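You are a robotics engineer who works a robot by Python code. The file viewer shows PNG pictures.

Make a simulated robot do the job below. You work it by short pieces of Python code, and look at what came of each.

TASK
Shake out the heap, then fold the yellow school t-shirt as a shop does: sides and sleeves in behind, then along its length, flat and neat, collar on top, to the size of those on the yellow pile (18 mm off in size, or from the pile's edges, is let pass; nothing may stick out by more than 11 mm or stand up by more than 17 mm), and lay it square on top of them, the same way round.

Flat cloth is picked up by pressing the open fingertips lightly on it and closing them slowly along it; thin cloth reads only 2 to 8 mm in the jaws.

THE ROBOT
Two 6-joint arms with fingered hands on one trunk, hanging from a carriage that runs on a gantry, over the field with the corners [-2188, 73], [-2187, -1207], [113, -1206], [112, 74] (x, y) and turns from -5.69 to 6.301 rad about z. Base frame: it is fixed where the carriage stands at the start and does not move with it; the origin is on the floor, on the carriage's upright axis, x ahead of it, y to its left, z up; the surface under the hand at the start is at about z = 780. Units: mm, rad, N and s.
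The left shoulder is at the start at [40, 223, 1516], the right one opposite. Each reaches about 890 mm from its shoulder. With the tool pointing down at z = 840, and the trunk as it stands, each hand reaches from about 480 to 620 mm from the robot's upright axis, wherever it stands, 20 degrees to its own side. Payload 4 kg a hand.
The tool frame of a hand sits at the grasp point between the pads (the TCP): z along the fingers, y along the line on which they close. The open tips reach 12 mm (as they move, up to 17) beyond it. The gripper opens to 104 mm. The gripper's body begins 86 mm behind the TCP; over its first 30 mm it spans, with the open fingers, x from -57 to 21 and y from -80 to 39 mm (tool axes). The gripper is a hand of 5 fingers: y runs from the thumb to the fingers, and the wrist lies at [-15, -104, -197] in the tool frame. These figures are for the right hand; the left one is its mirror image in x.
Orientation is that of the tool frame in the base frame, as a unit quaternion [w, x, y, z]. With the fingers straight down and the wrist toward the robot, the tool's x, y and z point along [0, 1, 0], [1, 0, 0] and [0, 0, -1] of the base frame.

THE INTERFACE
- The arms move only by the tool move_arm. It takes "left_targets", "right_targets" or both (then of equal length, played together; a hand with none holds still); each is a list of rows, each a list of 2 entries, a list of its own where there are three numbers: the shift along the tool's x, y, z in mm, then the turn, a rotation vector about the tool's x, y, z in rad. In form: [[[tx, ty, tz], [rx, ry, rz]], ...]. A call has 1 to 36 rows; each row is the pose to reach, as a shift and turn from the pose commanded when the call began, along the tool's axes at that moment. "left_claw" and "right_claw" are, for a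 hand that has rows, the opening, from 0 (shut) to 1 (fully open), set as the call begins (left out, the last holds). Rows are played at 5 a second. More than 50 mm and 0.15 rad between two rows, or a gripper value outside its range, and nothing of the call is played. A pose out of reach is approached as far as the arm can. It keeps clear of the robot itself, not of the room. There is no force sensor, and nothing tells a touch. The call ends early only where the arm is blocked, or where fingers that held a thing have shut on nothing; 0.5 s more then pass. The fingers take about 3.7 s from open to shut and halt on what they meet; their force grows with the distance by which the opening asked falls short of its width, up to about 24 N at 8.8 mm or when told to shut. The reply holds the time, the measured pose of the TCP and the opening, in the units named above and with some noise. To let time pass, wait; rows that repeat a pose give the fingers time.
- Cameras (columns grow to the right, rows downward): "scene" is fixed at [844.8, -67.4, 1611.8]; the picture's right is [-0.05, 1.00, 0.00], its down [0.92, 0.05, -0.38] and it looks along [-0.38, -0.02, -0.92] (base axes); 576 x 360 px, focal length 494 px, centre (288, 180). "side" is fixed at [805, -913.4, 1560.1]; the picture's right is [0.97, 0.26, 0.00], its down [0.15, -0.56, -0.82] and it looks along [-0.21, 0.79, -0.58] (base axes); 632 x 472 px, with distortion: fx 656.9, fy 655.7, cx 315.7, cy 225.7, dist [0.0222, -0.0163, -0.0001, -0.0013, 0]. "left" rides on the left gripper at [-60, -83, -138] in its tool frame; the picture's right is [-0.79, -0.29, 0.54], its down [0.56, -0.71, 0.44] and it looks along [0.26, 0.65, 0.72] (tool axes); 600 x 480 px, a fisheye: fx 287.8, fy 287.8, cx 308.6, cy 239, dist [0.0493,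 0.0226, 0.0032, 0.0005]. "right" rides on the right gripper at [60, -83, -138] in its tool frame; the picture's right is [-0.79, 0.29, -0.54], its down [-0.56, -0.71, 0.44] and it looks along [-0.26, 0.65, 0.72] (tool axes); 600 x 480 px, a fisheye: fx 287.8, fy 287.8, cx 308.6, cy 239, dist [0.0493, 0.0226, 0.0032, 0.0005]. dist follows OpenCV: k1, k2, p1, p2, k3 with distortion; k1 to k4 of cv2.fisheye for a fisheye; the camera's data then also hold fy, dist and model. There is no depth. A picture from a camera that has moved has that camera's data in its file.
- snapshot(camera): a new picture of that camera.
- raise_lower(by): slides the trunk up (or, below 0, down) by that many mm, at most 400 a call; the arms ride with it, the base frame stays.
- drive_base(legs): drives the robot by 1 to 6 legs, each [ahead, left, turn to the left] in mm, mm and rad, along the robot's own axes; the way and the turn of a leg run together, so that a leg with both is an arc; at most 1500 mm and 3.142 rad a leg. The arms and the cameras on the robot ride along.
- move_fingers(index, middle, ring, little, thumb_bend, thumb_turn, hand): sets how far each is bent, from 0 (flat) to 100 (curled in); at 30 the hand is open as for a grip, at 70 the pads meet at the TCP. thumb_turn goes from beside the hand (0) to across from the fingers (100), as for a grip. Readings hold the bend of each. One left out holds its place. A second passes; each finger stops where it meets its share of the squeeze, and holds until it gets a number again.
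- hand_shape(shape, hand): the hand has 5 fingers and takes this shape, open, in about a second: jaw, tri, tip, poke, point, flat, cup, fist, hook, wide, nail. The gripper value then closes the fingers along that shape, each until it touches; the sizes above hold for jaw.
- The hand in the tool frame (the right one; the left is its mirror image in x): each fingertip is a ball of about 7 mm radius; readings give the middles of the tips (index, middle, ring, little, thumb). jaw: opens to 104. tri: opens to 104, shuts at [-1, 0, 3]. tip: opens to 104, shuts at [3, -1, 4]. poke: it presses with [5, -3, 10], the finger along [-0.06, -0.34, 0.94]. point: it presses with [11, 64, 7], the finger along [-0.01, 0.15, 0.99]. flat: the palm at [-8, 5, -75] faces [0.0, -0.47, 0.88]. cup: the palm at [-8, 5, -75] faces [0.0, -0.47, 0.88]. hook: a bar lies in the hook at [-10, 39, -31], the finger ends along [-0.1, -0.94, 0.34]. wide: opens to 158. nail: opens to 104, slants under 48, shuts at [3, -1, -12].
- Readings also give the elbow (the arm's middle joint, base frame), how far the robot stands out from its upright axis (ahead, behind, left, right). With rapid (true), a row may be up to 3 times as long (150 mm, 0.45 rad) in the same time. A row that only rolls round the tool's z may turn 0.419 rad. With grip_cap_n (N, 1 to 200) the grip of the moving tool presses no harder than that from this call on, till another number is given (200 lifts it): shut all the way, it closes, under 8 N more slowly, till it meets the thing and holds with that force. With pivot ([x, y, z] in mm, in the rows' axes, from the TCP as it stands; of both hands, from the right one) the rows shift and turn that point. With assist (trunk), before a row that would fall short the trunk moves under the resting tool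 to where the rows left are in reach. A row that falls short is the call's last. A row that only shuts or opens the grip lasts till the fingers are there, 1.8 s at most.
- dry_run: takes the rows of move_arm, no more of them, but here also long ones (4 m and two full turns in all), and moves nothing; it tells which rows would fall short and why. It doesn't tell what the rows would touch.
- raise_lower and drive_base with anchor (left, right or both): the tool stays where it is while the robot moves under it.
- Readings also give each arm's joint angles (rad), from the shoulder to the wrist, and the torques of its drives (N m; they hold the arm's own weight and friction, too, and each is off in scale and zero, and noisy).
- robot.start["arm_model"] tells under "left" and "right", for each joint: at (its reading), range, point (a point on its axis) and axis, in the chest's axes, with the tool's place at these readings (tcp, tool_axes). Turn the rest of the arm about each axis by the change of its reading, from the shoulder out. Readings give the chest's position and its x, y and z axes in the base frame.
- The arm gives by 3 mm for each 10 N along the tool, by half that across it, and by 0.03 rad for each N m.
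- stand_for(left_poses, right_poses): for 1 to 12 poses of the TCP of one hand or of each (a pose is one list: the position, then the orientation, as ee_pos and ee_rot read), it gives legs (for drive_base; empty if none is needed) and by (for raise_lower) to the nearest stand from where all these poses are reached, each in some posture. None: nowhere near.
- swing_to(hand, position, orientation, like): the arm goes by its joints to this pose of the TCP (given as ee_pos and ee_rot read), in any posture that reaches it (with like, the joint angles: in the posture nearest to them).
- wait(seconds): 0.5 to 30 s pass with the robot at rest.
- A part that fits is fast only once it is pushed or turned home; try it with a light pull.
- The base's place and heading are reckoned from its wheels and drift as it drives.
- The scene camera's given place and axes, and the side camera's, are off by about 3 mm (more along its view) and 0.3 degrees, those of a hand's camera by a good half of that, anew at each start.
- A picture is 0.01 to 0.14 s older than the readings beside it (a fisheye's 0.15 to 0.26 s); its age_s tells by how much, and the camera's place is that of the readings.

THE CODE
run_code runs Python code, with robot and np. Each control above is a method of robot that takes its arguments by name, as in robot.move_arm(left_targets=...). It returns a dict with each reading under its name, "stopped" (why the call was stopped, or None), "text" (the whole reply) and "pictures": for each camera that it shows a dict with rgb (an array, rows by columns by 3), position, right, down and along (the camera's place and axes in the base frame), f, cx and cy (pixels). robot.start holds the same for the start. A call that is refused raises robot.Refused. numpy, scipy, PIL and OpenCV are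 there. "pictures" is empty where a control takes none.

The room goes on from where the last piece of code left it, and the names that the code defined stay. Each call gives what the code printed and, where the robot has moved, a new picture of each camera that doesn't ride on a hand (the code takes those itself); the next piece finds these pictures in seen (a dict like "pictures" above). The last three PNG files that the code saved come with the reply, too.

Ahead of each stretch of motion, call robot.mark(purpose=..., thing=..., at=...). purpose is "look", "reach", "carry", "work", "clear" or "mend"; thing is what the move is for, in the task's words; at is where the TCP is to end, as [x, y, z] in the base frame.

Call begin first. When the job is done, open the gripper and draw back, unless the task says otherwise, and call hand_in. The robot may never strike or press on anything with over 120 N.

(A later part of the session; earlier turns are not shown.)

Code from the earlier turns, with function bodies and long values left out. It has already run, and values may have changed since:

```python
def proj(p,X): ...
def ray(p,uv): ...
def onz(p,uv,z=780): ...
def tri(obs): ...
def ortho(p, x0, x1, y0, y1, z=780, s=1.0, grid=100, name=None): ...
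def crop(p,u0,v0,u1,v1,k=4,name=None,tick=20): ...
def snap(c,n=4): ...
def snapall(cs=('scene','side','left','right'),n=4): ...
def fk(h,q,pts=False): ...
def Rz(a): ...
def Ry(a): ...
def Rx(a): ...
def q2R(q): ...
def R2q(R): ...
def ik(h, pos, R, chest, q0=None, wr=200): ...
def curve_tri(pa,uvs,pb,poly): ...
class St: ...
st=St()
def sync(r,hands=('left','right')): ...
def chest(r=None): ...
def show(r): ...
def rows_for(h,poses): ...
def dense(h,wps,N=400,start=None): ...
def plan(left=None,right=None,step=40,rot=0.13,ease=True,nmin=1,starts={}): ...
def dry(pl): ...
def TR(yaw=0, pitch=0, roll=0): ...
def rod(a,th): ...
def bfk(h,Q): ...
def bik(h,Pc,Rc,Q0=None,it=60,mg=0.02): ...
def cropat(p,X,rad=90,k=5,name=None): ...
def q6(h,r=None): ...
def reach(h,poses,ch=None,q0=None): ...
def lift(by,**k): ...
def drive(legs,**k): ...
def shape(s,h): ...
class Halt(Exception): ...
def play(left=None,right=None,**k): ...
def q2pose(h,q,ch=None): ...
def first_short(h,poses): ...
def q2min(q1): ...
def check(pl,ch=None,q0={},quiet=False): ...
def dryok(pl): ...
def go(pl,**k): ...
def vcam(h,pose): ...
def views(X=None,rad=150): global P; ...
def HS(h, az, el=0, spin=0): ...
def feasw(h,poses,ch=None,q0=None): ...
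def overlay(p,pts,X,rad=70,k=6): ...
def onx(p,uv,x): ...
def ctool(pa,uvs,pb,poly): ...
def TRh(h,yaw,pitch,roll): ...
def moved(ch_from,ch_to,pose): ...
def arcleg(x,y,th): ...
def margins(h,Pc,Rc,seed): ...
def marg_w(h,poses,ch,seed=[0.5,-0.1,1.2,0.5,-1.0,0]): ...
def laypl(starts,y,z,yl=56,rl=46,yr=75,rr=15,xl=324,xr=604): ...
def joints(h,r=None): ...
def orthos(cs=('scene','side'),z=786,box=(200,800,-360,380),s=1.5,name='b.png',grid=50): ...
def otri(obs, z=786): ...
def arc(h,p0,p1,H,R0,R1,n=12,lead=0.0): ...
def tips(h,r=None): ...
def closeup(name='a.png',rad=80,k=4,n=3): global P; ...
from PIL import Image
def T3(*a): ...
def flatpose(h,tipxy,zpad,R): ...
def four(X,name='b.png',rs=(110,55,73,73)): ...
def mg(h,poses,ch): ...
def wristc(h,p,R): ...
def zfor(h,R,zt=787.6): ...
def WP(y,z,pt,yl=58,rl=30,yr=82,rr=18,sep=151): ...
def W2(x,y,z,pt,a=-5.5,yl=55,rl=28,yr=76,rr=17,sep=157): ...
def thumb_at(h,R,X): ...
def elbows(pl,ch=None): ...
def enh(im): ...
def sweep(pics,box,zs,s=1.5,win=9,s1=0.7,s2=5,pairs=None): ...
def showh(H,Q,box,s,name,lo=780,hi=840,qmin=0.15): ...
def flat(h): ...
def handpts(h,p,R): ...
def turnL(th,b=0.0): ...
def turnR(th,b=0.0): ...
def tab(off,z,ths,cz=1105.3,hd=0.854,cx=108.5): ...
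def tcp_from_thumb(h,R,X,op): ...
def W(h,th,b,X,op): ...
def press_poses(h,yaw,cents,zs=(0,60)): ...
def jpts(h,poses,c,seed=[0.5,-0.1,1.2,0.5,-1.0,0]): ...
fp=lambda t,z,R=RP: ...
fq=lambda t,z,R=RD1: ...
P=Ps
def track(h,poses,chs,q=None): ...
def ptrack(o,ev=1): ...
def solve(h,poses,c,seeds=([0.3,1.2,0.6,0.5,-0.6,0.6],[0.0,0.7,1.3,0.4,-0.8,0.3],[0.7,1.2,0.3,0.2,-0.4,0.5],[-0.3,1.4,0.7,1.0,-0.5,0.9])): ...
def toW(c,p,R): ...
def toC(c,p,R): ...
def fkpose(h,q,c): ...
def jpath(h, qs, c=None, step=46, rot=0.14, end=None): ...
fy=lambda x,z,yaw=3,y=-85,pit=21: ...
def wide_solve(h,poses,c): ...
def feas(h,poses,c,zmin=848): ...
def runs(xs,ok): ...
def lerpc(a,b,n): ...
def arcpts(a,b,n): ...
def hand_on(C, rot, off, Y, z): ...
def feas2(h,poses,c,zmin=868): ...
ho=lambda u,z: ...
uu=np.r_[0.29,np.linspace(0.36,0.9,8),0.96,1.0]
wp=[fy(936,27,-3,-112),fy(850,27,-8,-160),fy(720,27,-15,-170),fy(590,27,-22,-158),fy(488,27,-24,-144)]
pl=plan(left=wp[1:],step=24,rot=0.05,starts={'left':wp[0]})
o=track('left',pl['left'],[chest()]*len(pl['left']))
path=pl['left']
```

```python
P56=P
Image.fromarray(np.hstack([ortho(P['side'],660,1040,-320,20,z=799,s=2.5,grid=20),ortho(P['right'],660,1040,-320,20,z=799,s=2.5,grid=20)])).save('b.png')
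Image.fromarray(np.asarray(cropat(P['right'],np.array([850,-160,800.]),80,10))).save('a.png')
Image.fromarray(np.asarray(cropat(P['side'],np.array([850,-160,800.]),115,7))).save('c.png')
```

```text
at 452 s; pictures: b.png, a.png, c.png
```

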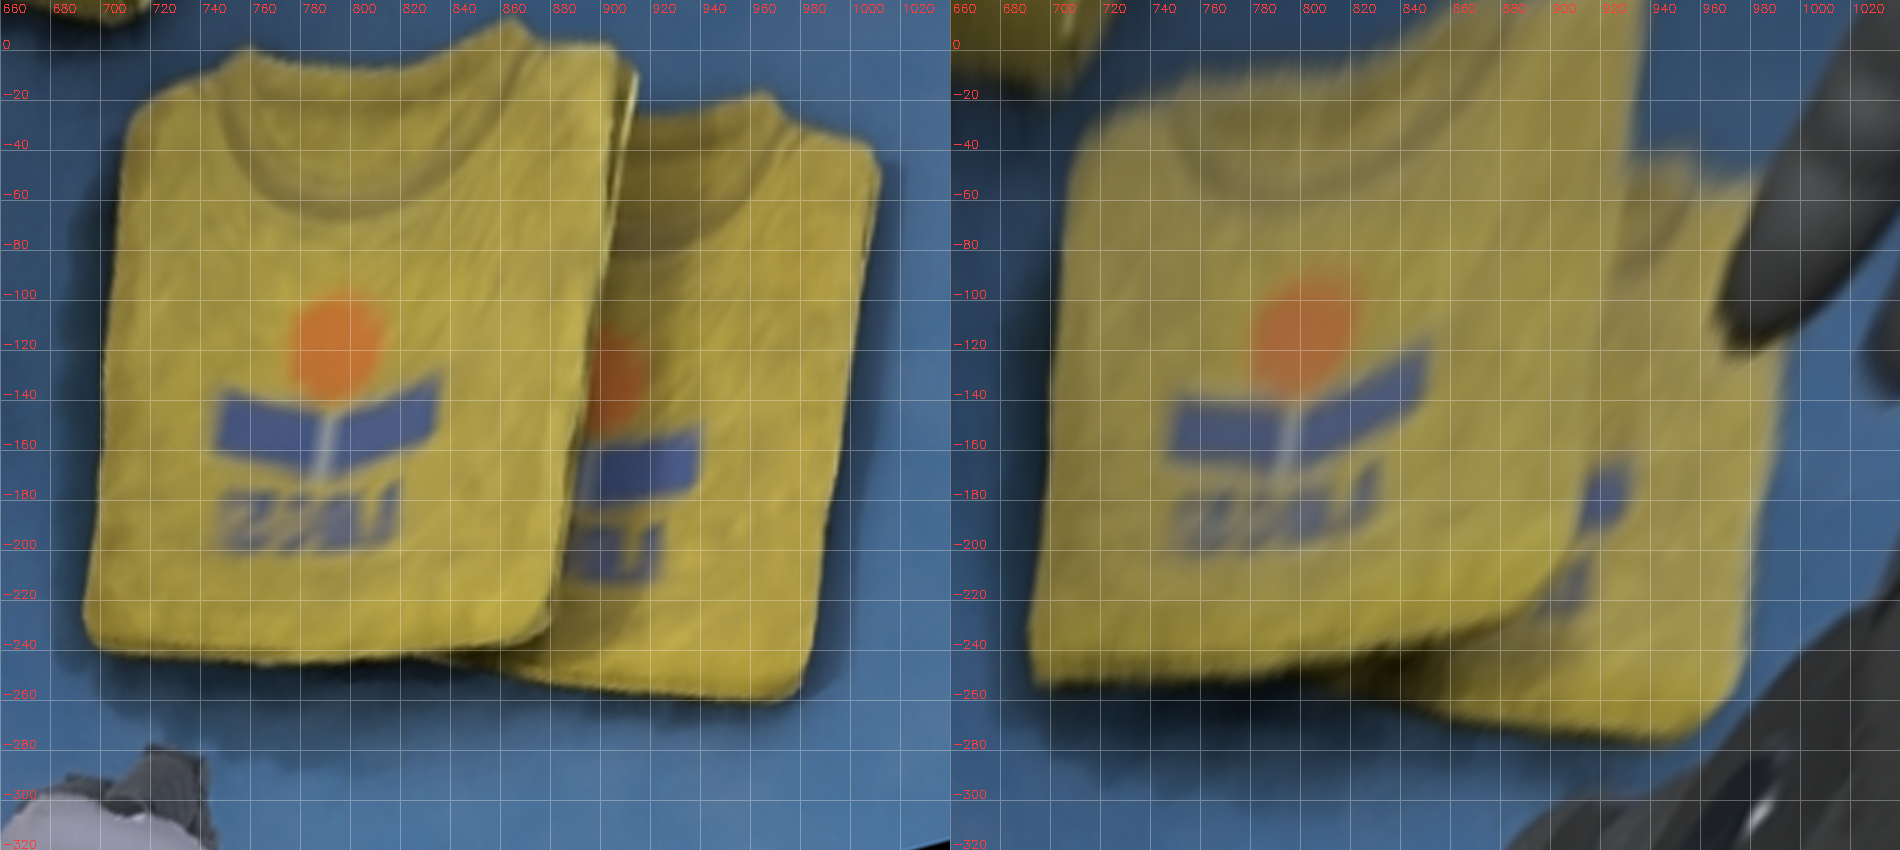

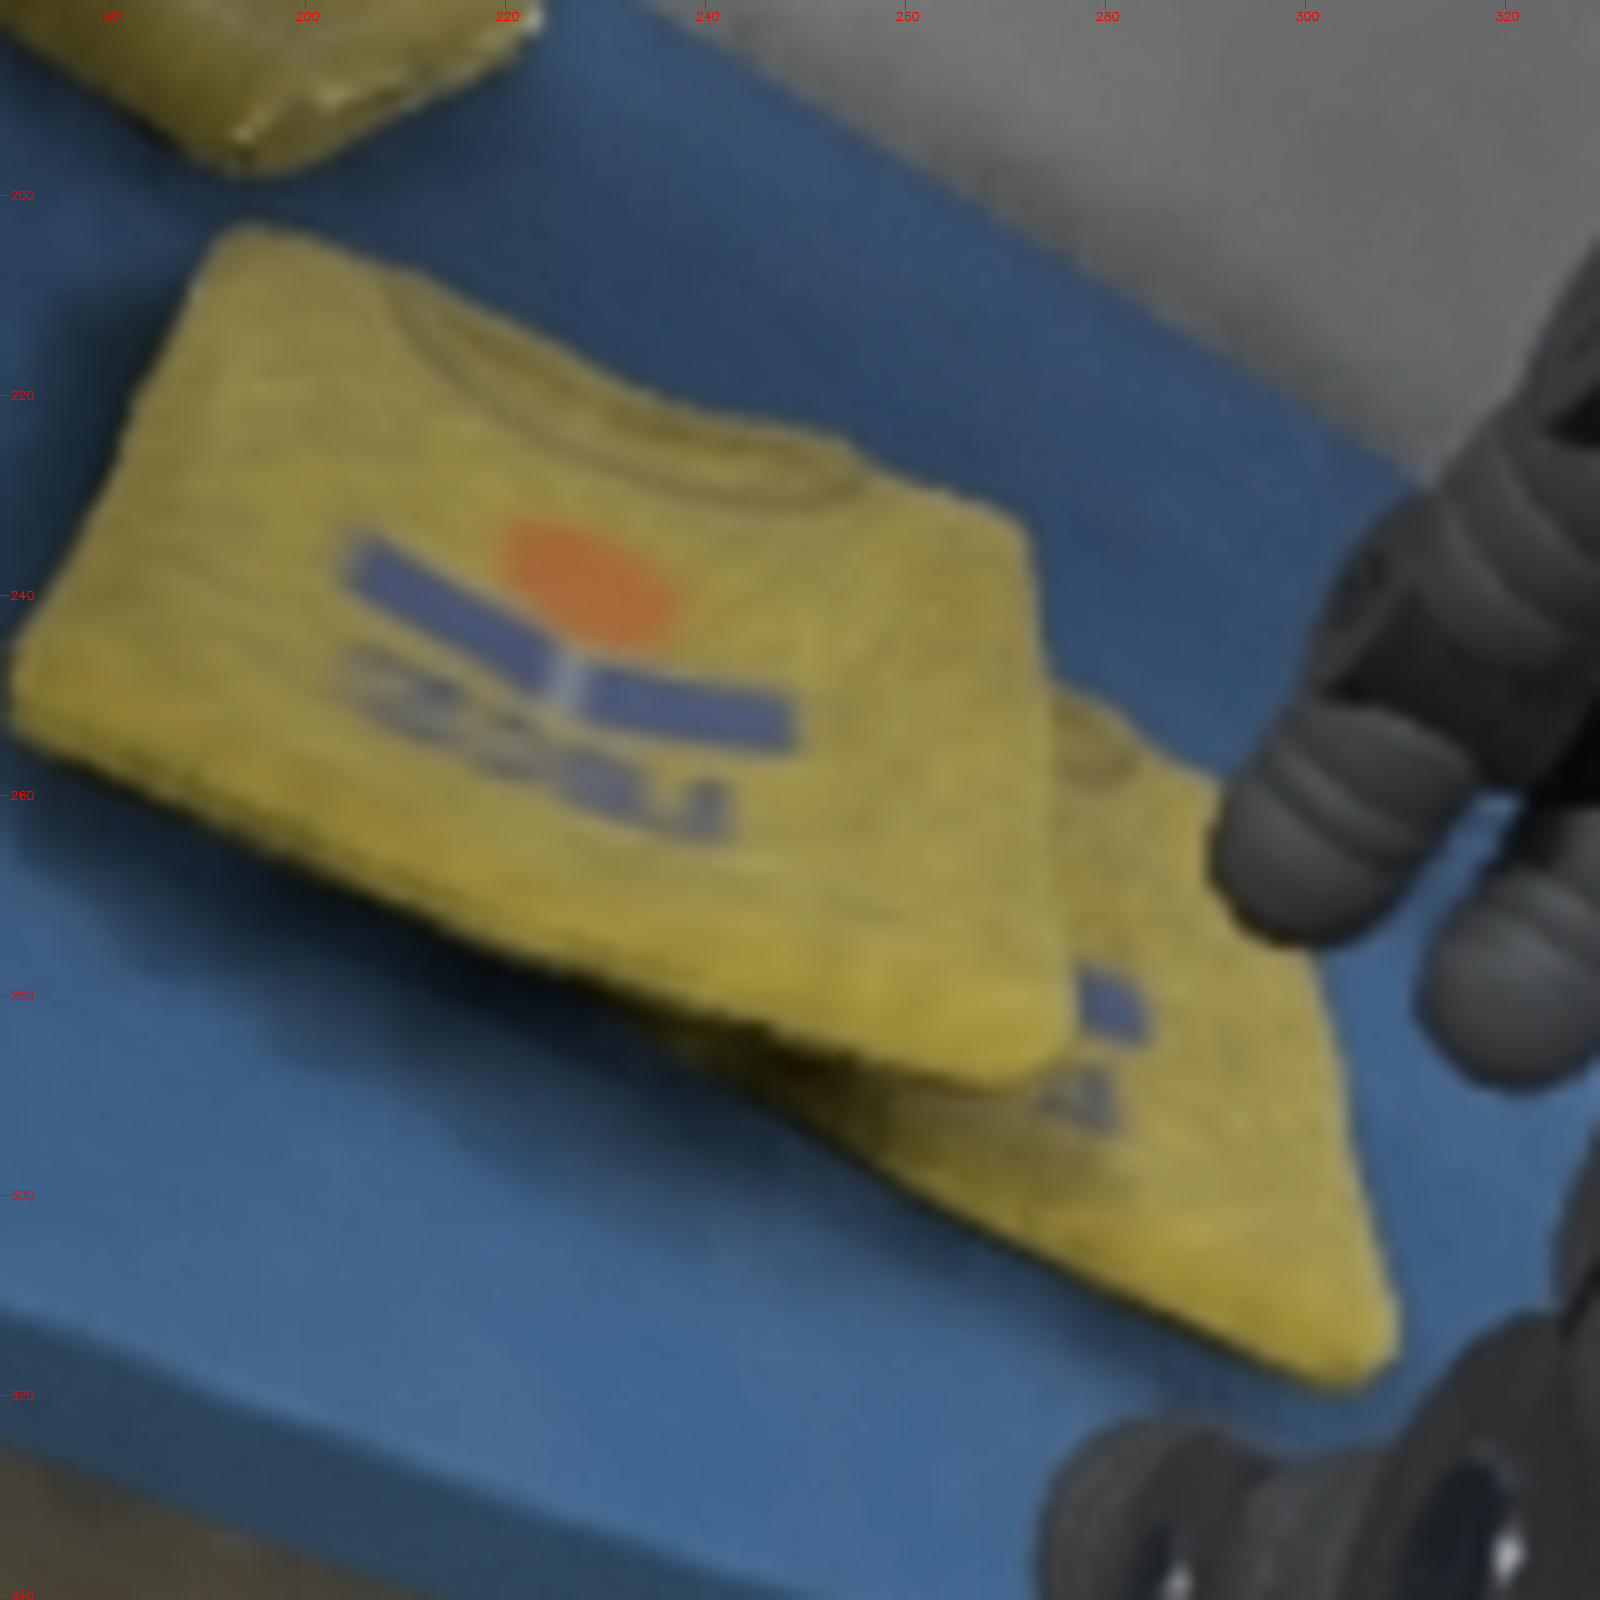

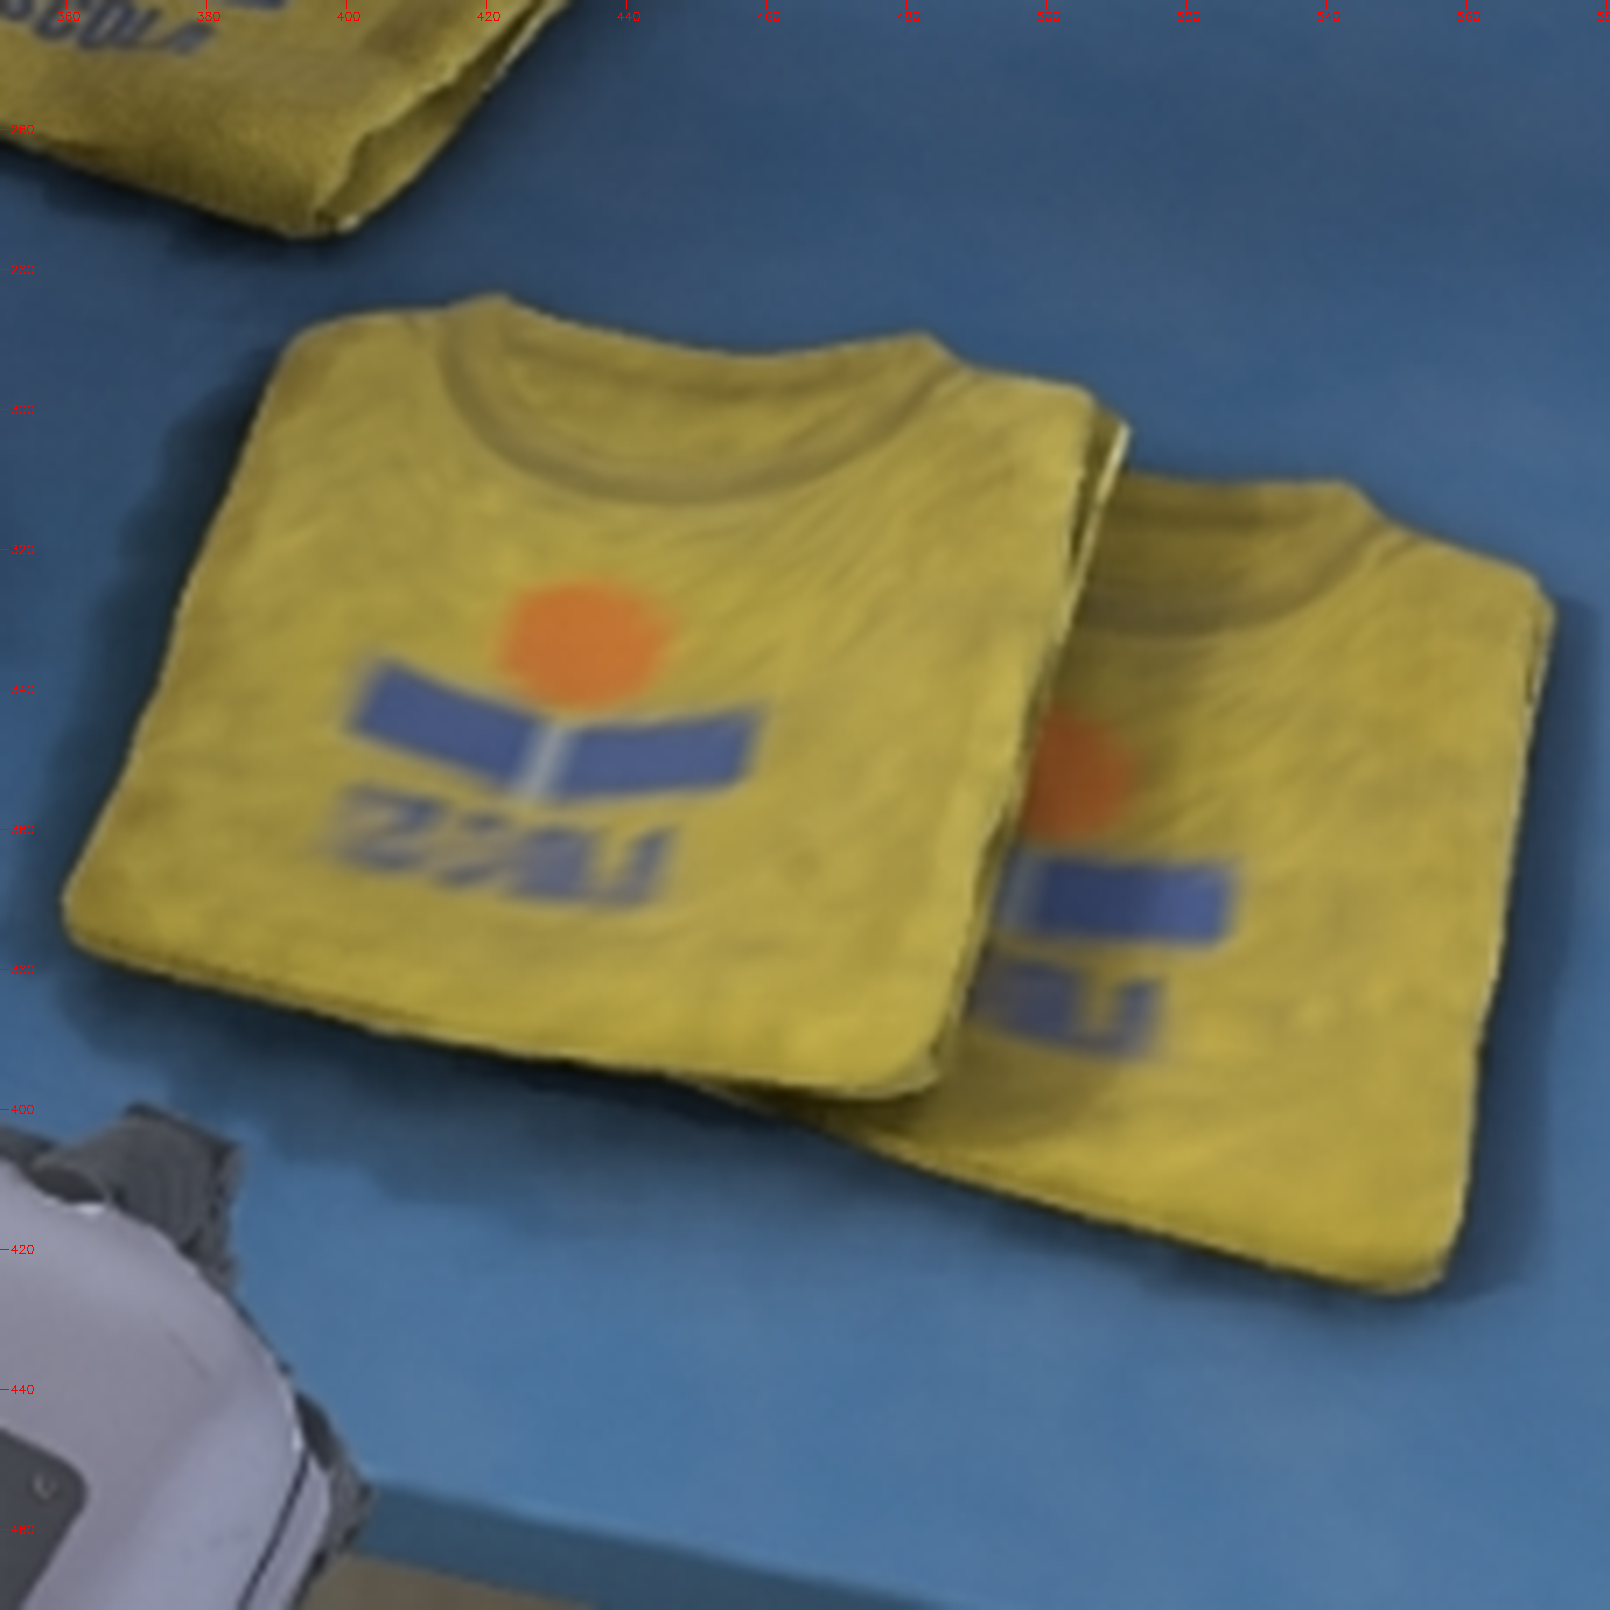

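```python
robot.mark(purpose='mend',thing='yellow pile',at=[741,-133,796])
RK=lambda yaw,pit=15: TRh('left',yaw,pit,0)
r=go(plan(left=[(np.array([600,-138,822.]),RK(-8,17))],step=40,rot=0.12))
r=robot.move_fingers(index=30,middle=30,ring=28,little=22,hand='left'); st.r=r
print(r['left_bend'],r['left_fingertips'])
RF=np.array(r['left_fingertips'],float)
for pit in (5,15,25): print(pit,(RF@RK(0,pit).T).round(1).tolist())
```

```text
left n 4 maxerr 0.0  body 0.16@3 lim 0.37 |q5| 0.92 dq 0.12 elb y<-159 z>883 wr y<-78 z>917 end [ 0.   -0.03  2.03  0.2  -1.12 -0.27]
t 452.9 stopped None chest [ 111.9   -416.9   1227.6      0.113]
  left [ 600.6 -138.   822.2] err [0.6 0.  0.2] rot err 0.004 w 36.9 q [ 0.   -0.03  0.    2.03  0.2  -1.11 -0.27] elb [159.0, -199.0, 884.0]
  right [ 736.4 -507.3  977.5] err [ 0.3  0.3 -0.1] rot err 0.009 w 33.1 q [ 0.6   0.26  0.    1.61  1.31 -1.5  -0.84] elb [399.0, -696.0, 971.0]
[17.0, 24.0, 27.0, 22.0, 76.0, 0.0] [[-13.6, 77.2, -5.8], [10.2, 69.5, 3.7], [31.3, 63.2, -1.0], [55.7, 61.0, -22.1], [-39.6, 56.6, -47.4]]
5 [[76.4, -13.6, 12.5], [69.6, 10.2, 2.4], [62.9, 31.3, 6.5], [58.8, 55.7, 27.3], [52.3, -39.6, 52.2]]
15 [[73.1, -13.6, 25.6], [68.1, 10.2, 14.4], [60.8, 31.3, 17.3], [53.2, 55.7, 37.1], [42.4, -39.6, 60.4]]
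25 [[67.5, -13.6, 37.9], [64.6, 10.2, 26.0], [56.9, 31.3, 27.6], [45.9, 55.7, 45.8], [31.3, -39.6, 66.9]]
at 454 s; pictures: scene, side
```

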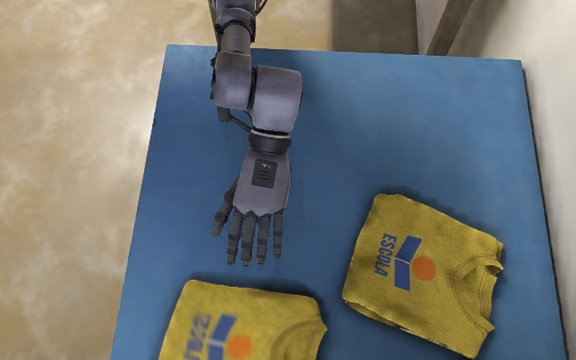

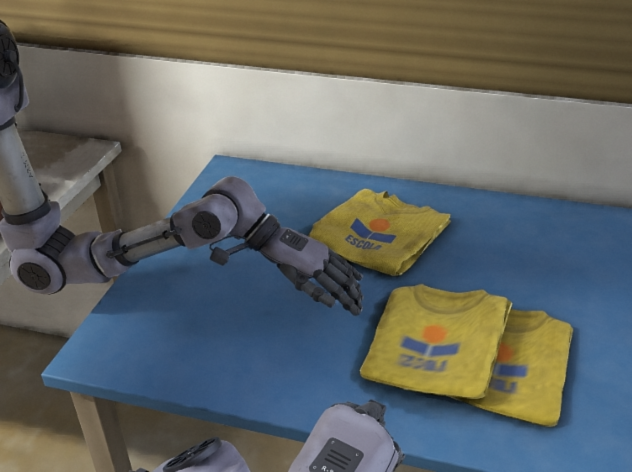

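```python
RF0=np.array([[-11,58,3],[10,59,4],[31,61,0.]])
def rk(x,y,z,yaw,pit=12,F=None):
    F=RF0 if F is None else F
    R=RK(yaw,pit); return (np.array([x,y,z],float)-R@F[1],R)
r=go(plan(left=[rk(672,-143,812,-7)],step=20,rot=0.06))
print(r['left_bend'],r['left_fingertips'])
RF=np.array(r['left_fingertips'],float)
for pit in (5,12,25): print(pit,(RF@RK(0,pit).T).round(1).tolist())
```

```text
left n 2 maxerr 0.0  body 0.10@1 lim 0.31 |q5| 1.14 dq 0.05 elb y<-207 z>886 wr y<-107 z>975 end [ 0.07 -0.09  1.92  0.12 -1.17 -0.27]
t 454.9 stopped None chest [ 112.3   -417.1   1227.6      0.113]
  left [ 613.3 -145.5  803.7] err [0.6 0.3 0.1] rot err 0.003 w 43.3 q [ 0.07 -0.08  0.    1.92  0.13 -1.16 -0.26] elb [184.0, -213.0, 888.0]
  right [ 736.8 -507.6  977.7] err [ 0.7 -0.   0.1] rot err 0.009 w 33.1 q [ 0.6   0.26  0.    1.61  1.31 -1.5  -0.84] elb [399.0, -696.0, 971.0]
[31.0, 30.0, 28.0, 22.0, 76.0, 0.0] [[-11.0, 58.9, 2.6], [10.0, 59.3, 4.2], [30.6, 62.2, -0.4], [55.7, 61.0, -22.1], [-39.6, 56.6, -47.4]]
5 [[58.9, -11.0, 2.5], [59.4, 10.0, 1.0], [61.9, 30.6, 5.8], [58.8, 55.7, 27.3], [52.3, -39.6, 52.2]]
12 [[58.2, -11.0, 9.7], [58.9, 10.0, 8.2], [60.8, 30.6, 13.3], [55.1, 55.7, 34.3], [45.5, -39.6, 58.1]]
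25 [[54.5, -11.0, 22.5], [55.5, 10.0, 21.3], [56.2, 30.6, 26.6], [45.9, 55.7, 45.8], [31.3, -39.6, 66.9]]
at 455 s; pictures: scene, side
```

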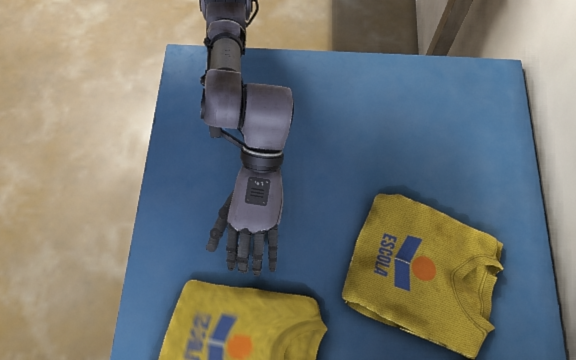

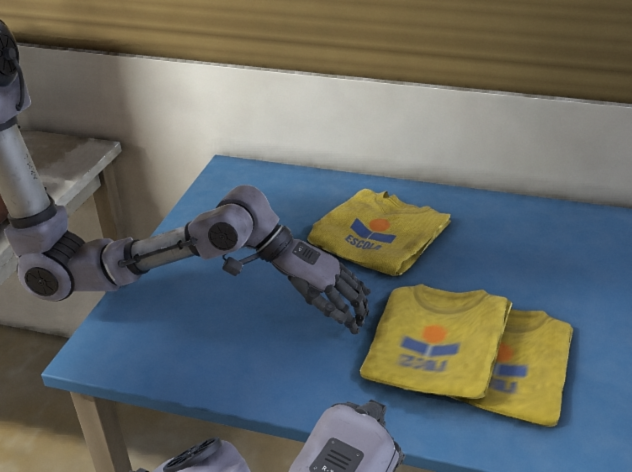

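```python
RF0=RF[:3].copy()
def rk(x,y,z,yaw,pit=12):
    R=TRh('left',yaw+3.6,pit,4.5); return (np.array([x,y,z],float)-R@RF0[1],R)
print((RF0@rk(0,0,0,0)[1].T).round(1))
L=[rk(678,-144,799,-7),rk(684,-144,791,-7),rk(692,-144,790,-7),rk(700,-143.5,790.5,-7),rk(708,-143,793,-7),rk(716,-143,799,-7),rk(724,-142.5,805,-7),rk(733,-142,808,-7),rk(743,-142,808.5,-7),rk(750,-141.5,808.5,-7)]
r=go(dict(left=L))
views()
Image.fromarray(np.hstack([ortho(P['side'],660,1040,-320,20,z=808,s=2.5,grid=20),ortho(P['scene'],660,1040,-320,20,z=812,s=2.5,grid=20)])).save('b.png')
```

```text
[[58.6 -7.5 10.6]
 [58.3 13.3  7.5]
 [59.2 34.3 11. ]]
left n 10 maxerr 0.0  body 0.11@6 lim 0.32 |q5| 1.08 dq 0.08 elb y<-203 z>888 wr y<-109 z>952 end [ 0.28 -0.08  1.64  0.14 -1.09 -0.17]
t 457.3 stopped None chest [ 111.9   -416.9   1227.6      0.113]
  left [ 690.4 -147.9  800.9] err [-0.1 -0.3 -0.1] rot err 0.003 w 43.3 q [ 0.28 -0.08  0.    1.64  0.14 -1.09 -0.18] elb [253.0, -204.0, 906.0]
  right [ 736.4 -507.4  977.5] err [ 0.3  0.2 -0.1] rot err 0.009 w 33.1 q [ 0.6   0.26  0.    1.61  1.31 -1.5  -0.84] elb [399.0, -696.0, 971.0]
at 457 s; pictures: scene, side, a.png, b.png
```

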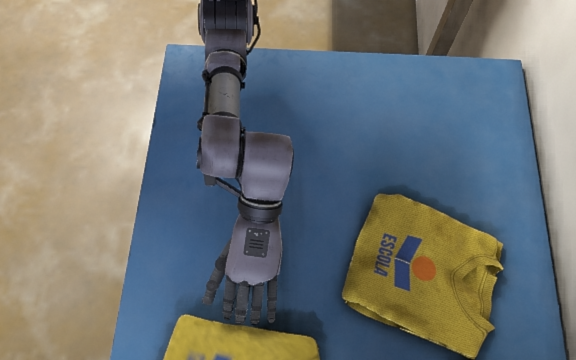

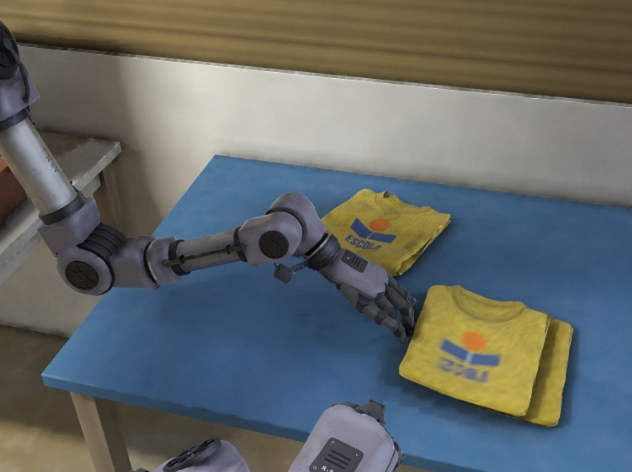

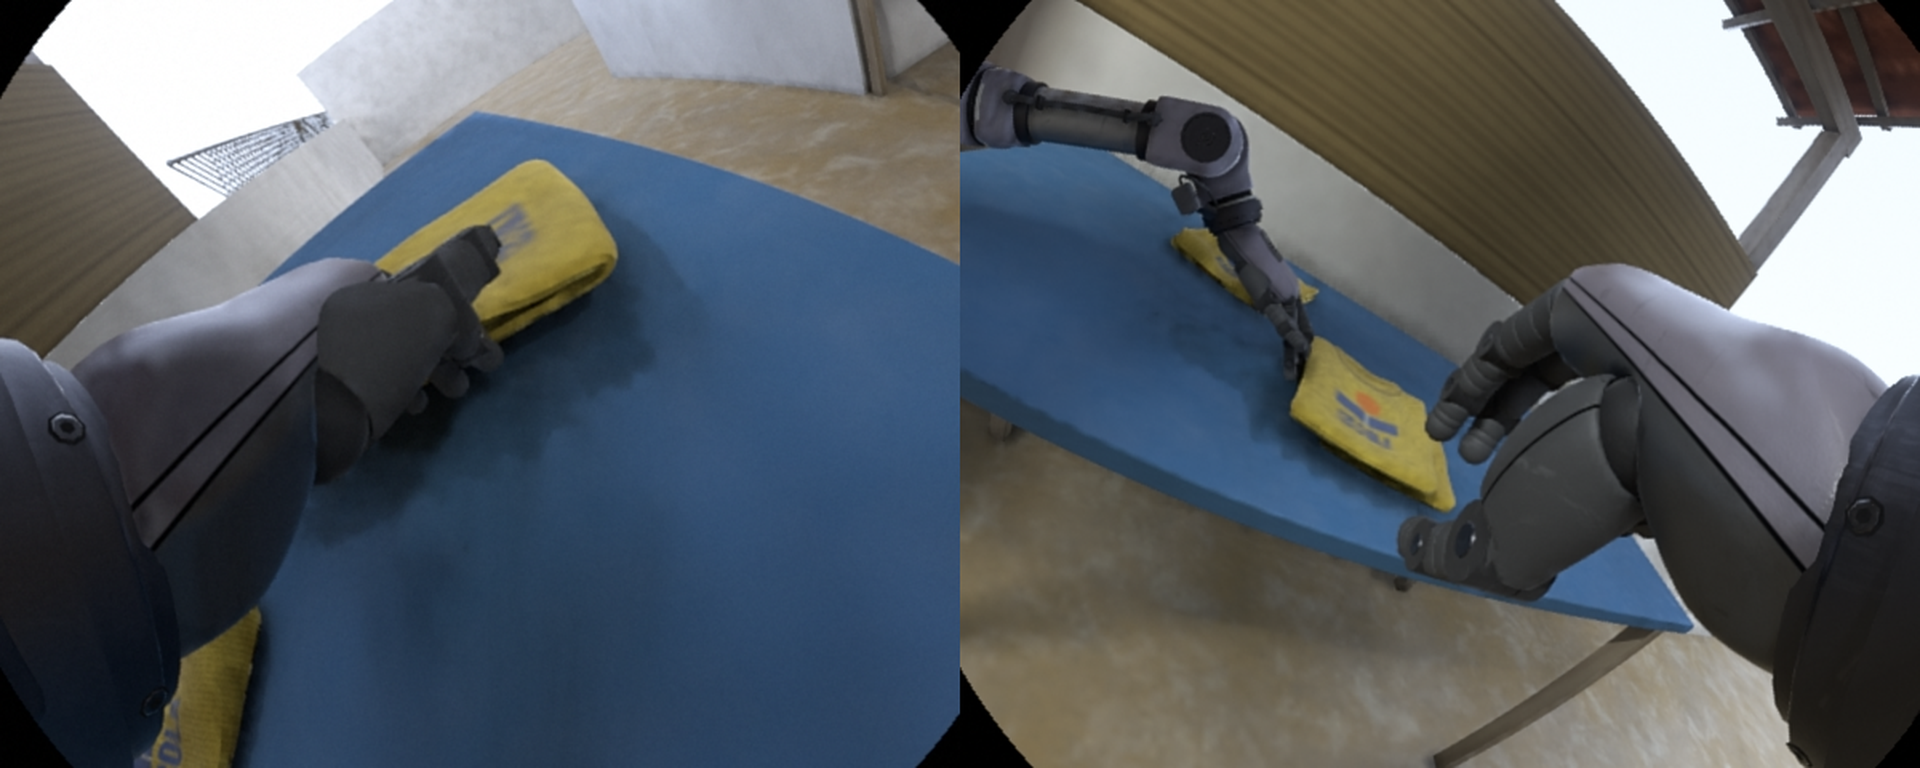

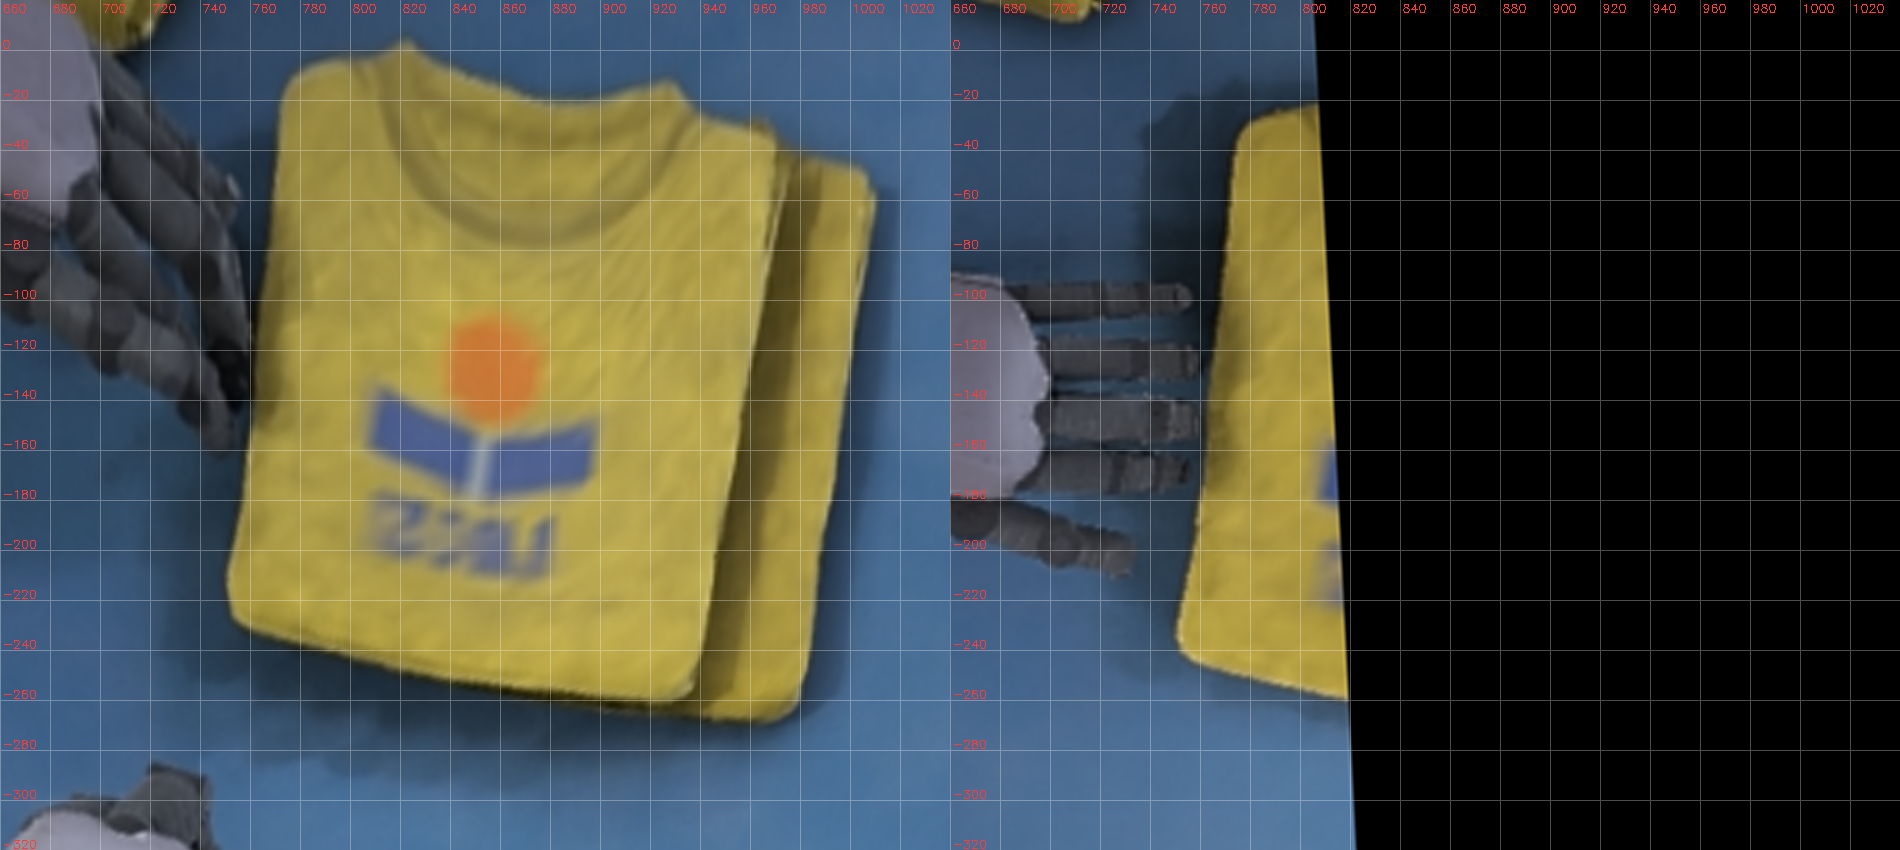

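```python
L=[rk(756,-141,808.5,-6.8),rk(767,-140,808.5,-6.5),rk(778,-139,808.5,-6.2),rk(787,-138,808.5,-6),rk(791.5,-137.5,808.5,-6),rk(786,-137,812,-6),rk(780,-137,832,-6),rk(785,-137,862,-6),rk(795,-137,880,-6)]
r=go(dict(left=L))
views(); P57=P
Image.fromarray(np.hstack([ortho(P['side'],740,1060,-320,20,z=817,s=2.8,grid=20),ortho(P['left'],740,1060,-320,20,z=817,s=2.8,grid=20)])).save('b.png')
```

```text
left n 9 maxerr 0.0  body 0.12@0 lim 0.32 |q5| 1.02 dq 0.08 elb y<-199 z>909 wr y<-108 z>970 end [ 0.47 -0.09  1.59  0.11 -1.22 -0.12]
t 459.7 stopped None chest [ 111.9   -416.9   1227.6      0.113]
  left [ 735.3 -143.9  872.8] err [-0.3  0.3  0.3] rot err 0.004 w 43.3 q [ 0.47 -0.09  0.    1.59  0.1  -1.22 -0.13] elb [310.0, -200.0, 935.0]
  right [ 736.3 -507.4  977.4] err [ 0.2  0.2 -0.2] rot err 0.009 w 33.1 q [ 0.6   0.26  0.    1.61  1.31 -1.5  -0.84] elb [399.0, -696.0, 971.0]
at 460 s; pictures: scene, side, a.png, b.png
```

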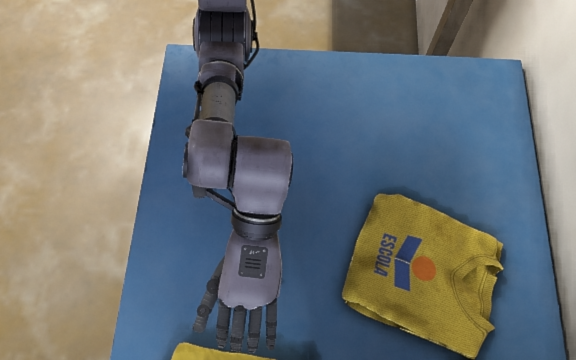

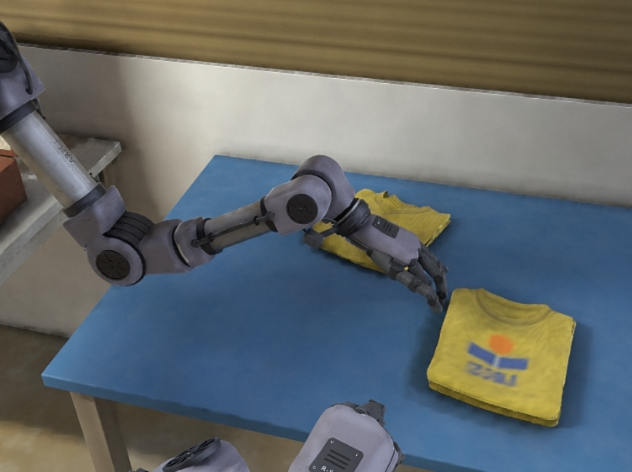

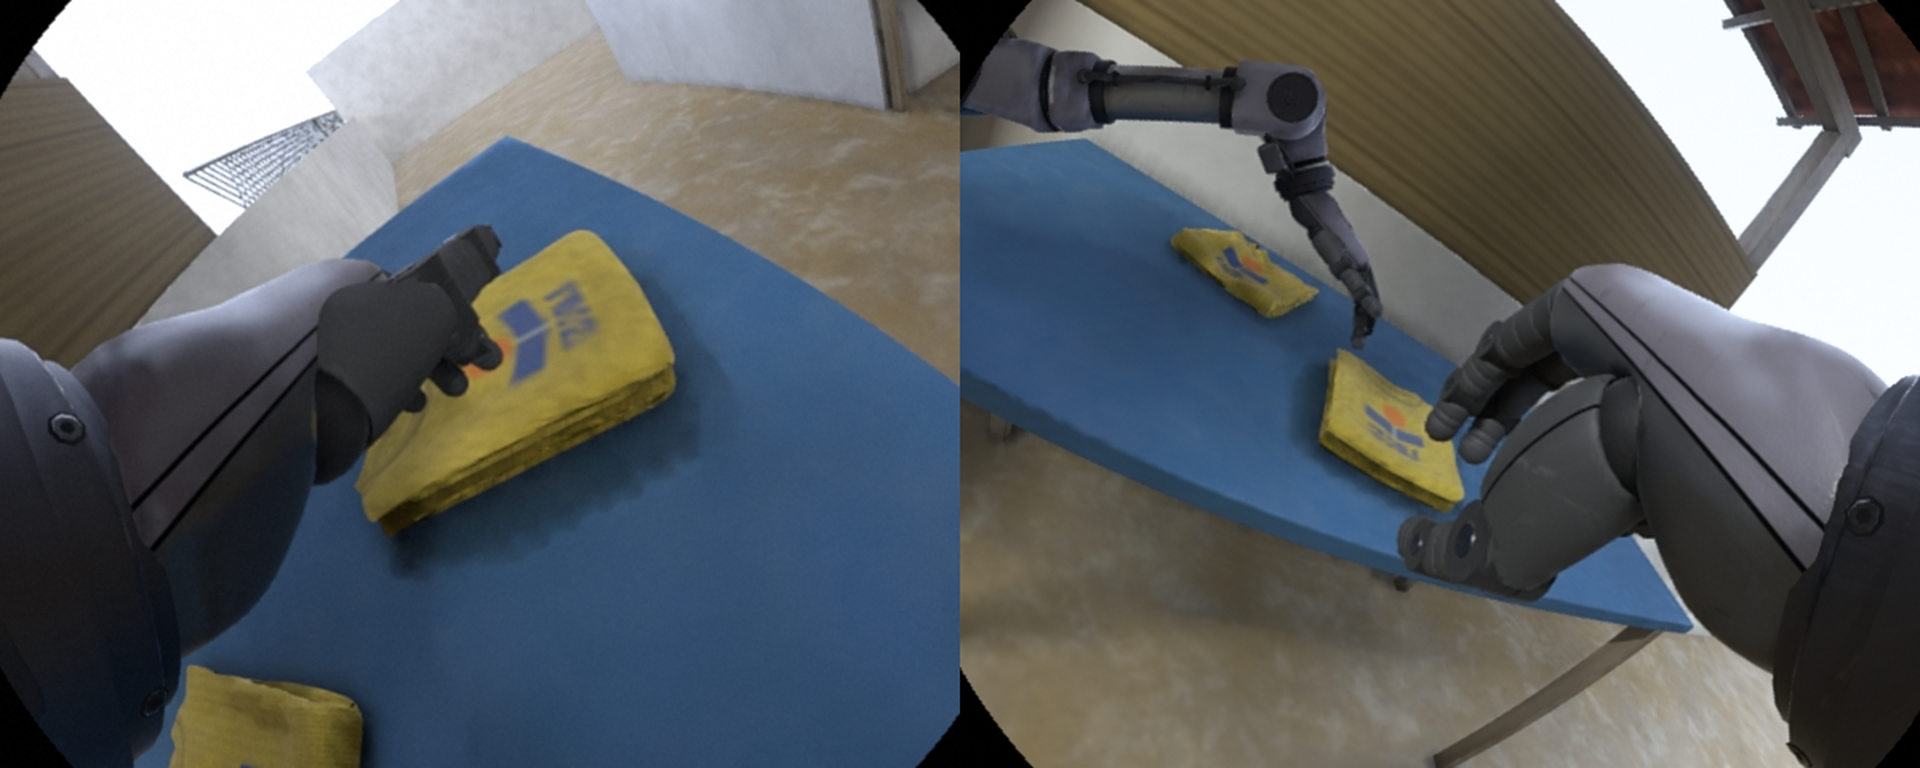

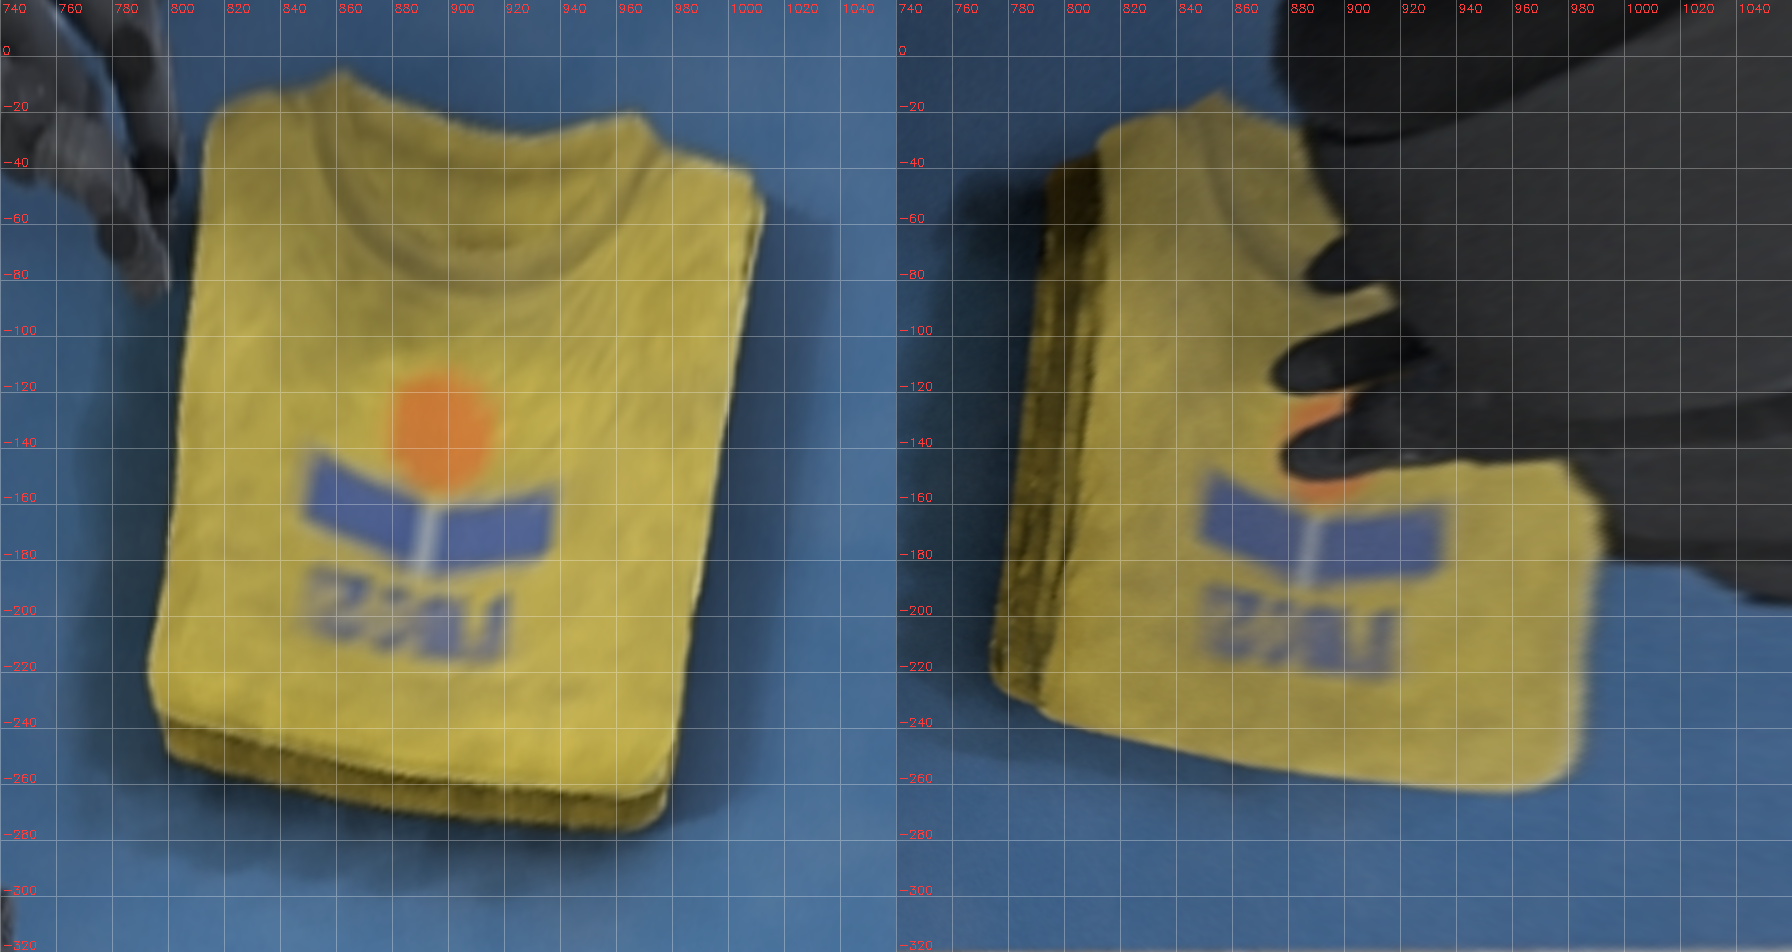

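```python
FH=np.array([10,38,6.])
def hk(C,rot,z,out=110,s=22,pit=15,F=None):
    F=FH if F is None else F
    R=TRh('left',rot,pit,4.5); t=np.r_[np.array(C,float)+(Rz(np.radians(rot))@np.array([out,s,0.]))[:2],z]
    return (t-R@F,R)
CP=[((900,-138),-7.5),((840,-147),-9.6),((770,-152),-12),((700,-150),-14.5),((630,-144),-17),((560,-136),-19.5)]
for hd,cy in ((-24,-380),(-28,-380),(-28,-340),(-32,-340)):
    c=(112,cy,1227.6,np.radians(hd)); print(hd,cy)
    ps=[hk(CP[0][0],-7.5,850,118),hk(CP[0][0],-7.5,790,118)]+[hk(C,a,790) for C,a in CP]+[hk(CP[-1][0],-19.5,860,120)]
    m,Q,J=feas2('left',ps,c); print('  ',m.round(2),J[:,2,2].round(),Q[:,4].round(2))
```

```text
-24 -380
   [ 0.47 -1.    0.23  0.45  0.49  0.46  0.36  0.2  -1.  ] [1034. 1070. 1041.  969.  945.  950.  981. 1035. 1109.] [-0.72 -0.48 -0.54 -0.7  -0.74 -0.71 -0.61 -0.45 -0.54]
-28 -380
   [ 0.48  0.3   0.33  0.42  0.42  0.35  0.22  0.11 -1.  ] [1021. 1032. 1017.  970.  961.  982. 1030. 1148. 1140.] [-0.73 -0.55 -0.58 -0.67 -0.67 -0.6  -0.47 -0.42 -0.61]
-28 -340
   [ 0.5   0.31  0.34  0.45  0.49  0.46  0.39  0.28 -1.  ] [1012. 1019. 1007.  960.  943.  950.  978. 1024. 1104.] [-0.75 -0.56 -0.59 -0.7  -0.74 -0.71 -0.64 -0.53 -0.62]
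-32 -340
   [ 0.49  0.33  0.34  0.41  0.42  0.37  0.28  0.23 -1.  ] [1006. 1005.  997.  965.  962.  985. 1030. 1109. 1136.] [-0.74 -0.58 -0.59 -0.66 -0.67 -0.62 -0.53 -0.48 -0.71]
at 460 s; pictures: none, as the robot has not moved
```

```python
robot.mark(purpose='reach',thing='yellow pile',at=[985,-136,786])
drive([arcleg(111.5,-345,np.radians(-26))])
r=robot.move_fingers(index=46,middle=46,ring=44,little=34,hand='left'); st.r=r; print(r['left_bend'],r['left_fingertips'])
p1=hk(CP[0][0],-7.5,852,122)
pl=plan(left=[(np.array([905,-330,872.]),TRh('left',-22,15,4.5)),p1],step=46,rot=0.13); elbows(pl)
r=go(pl)
print(r['left_bend'],r['left_fingertips'])
RF=np.array(r['left_fingertips'],float); print((RF@TRh('left',0,15,4.5).T).round(1).tolist())
views()
Image.fromarray(np.asarray(cropat(P['side'],np.array([980,-130,860.]),90,8))).save('b.png')
```

```text
t 461.8 stopped None chest [ 111.4   -344.6   1227.6     -0.456]
  left [ 784. -450.  873.] err [0. 0. 0.] rot err 0.000 w 43.3 q [ 0.47 -0.09  0.    1.59  0.1  -1.22 -0.13] elb [395.0, -268.0, 935.0]
  right [ 589.1 -756.9  977.6] err [0. 0. 0.] rot err 0.000 w 33.1 q [ 0.6   0.26  0.    1.61  1.31 -1.5  -0.84] elb [203.0, -735.0, 971.0]
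[42.0, 46.0, 43.0, 35.0, 78.0, 0.0] [[-8.5, 42.2, 4.3], [9.7, 38.9, 4.6], [29.6, 41.6, 0.4], [54.2, 50.1, -16.0], [-39.6, 56.6, -47.4]]
left elbow [[408, -259, 938], [429, -240, 946], [448, -221, 954], [463, -201, 962], [476, -183, 971], [487, -166, 981], [497, -149, 991], [506, -135, 1002], [515, -122, 1016], [521, -117, 1024]]
left n 10 maxerr 0.0  body 0.21@0 lim 0.36 |q5| 0.73 dq 0.11 elb y<-117 z>938 wr y<-87 z>1010 end [ 0.74  0.49  0.84  0.44 -0.73 -0.02]
t 465.7 stopped None chest [ 111.3   -344.4   1227.6     -0.456]
  left [ 984.6 -136.7  848.6] err [ 0.1 -0.2 -0.1] rot err 0.004 w 47.9 q [ 0.74  0.49  0.    0.83  0.45 -0.73 -0.02] elb [521.0, -117.0, 1025.0]
  right [ 588.7 -757.   977.5] err [-0.4 -0.1 -0.1] rot err 0.000 w 33.1 q [ 0.6   0.26  0.    1.61  1.31 -1.5  -0.84] elb [203.0, -734.0, 971.0]
[46.0, 46.0, 43.0, 35.0, 78.0, 0.0] [[-9.3, 37.8, 4.2], [9.7, 38.9, 4.6], [29.6, 41.6, 0.4], [54.2, 50.1, -16.0], [-39.6, 56.6, -47.4]]
[[37.4, -9.6, 6.4], [39.0, 9.3, 4.9], [40.9, 29.5, 8.1], [45.4, 55.3, 24.3], [41.6, -35.8, 63.3]]
at 466 s; pictures: scene, side, a.png, b.png
```

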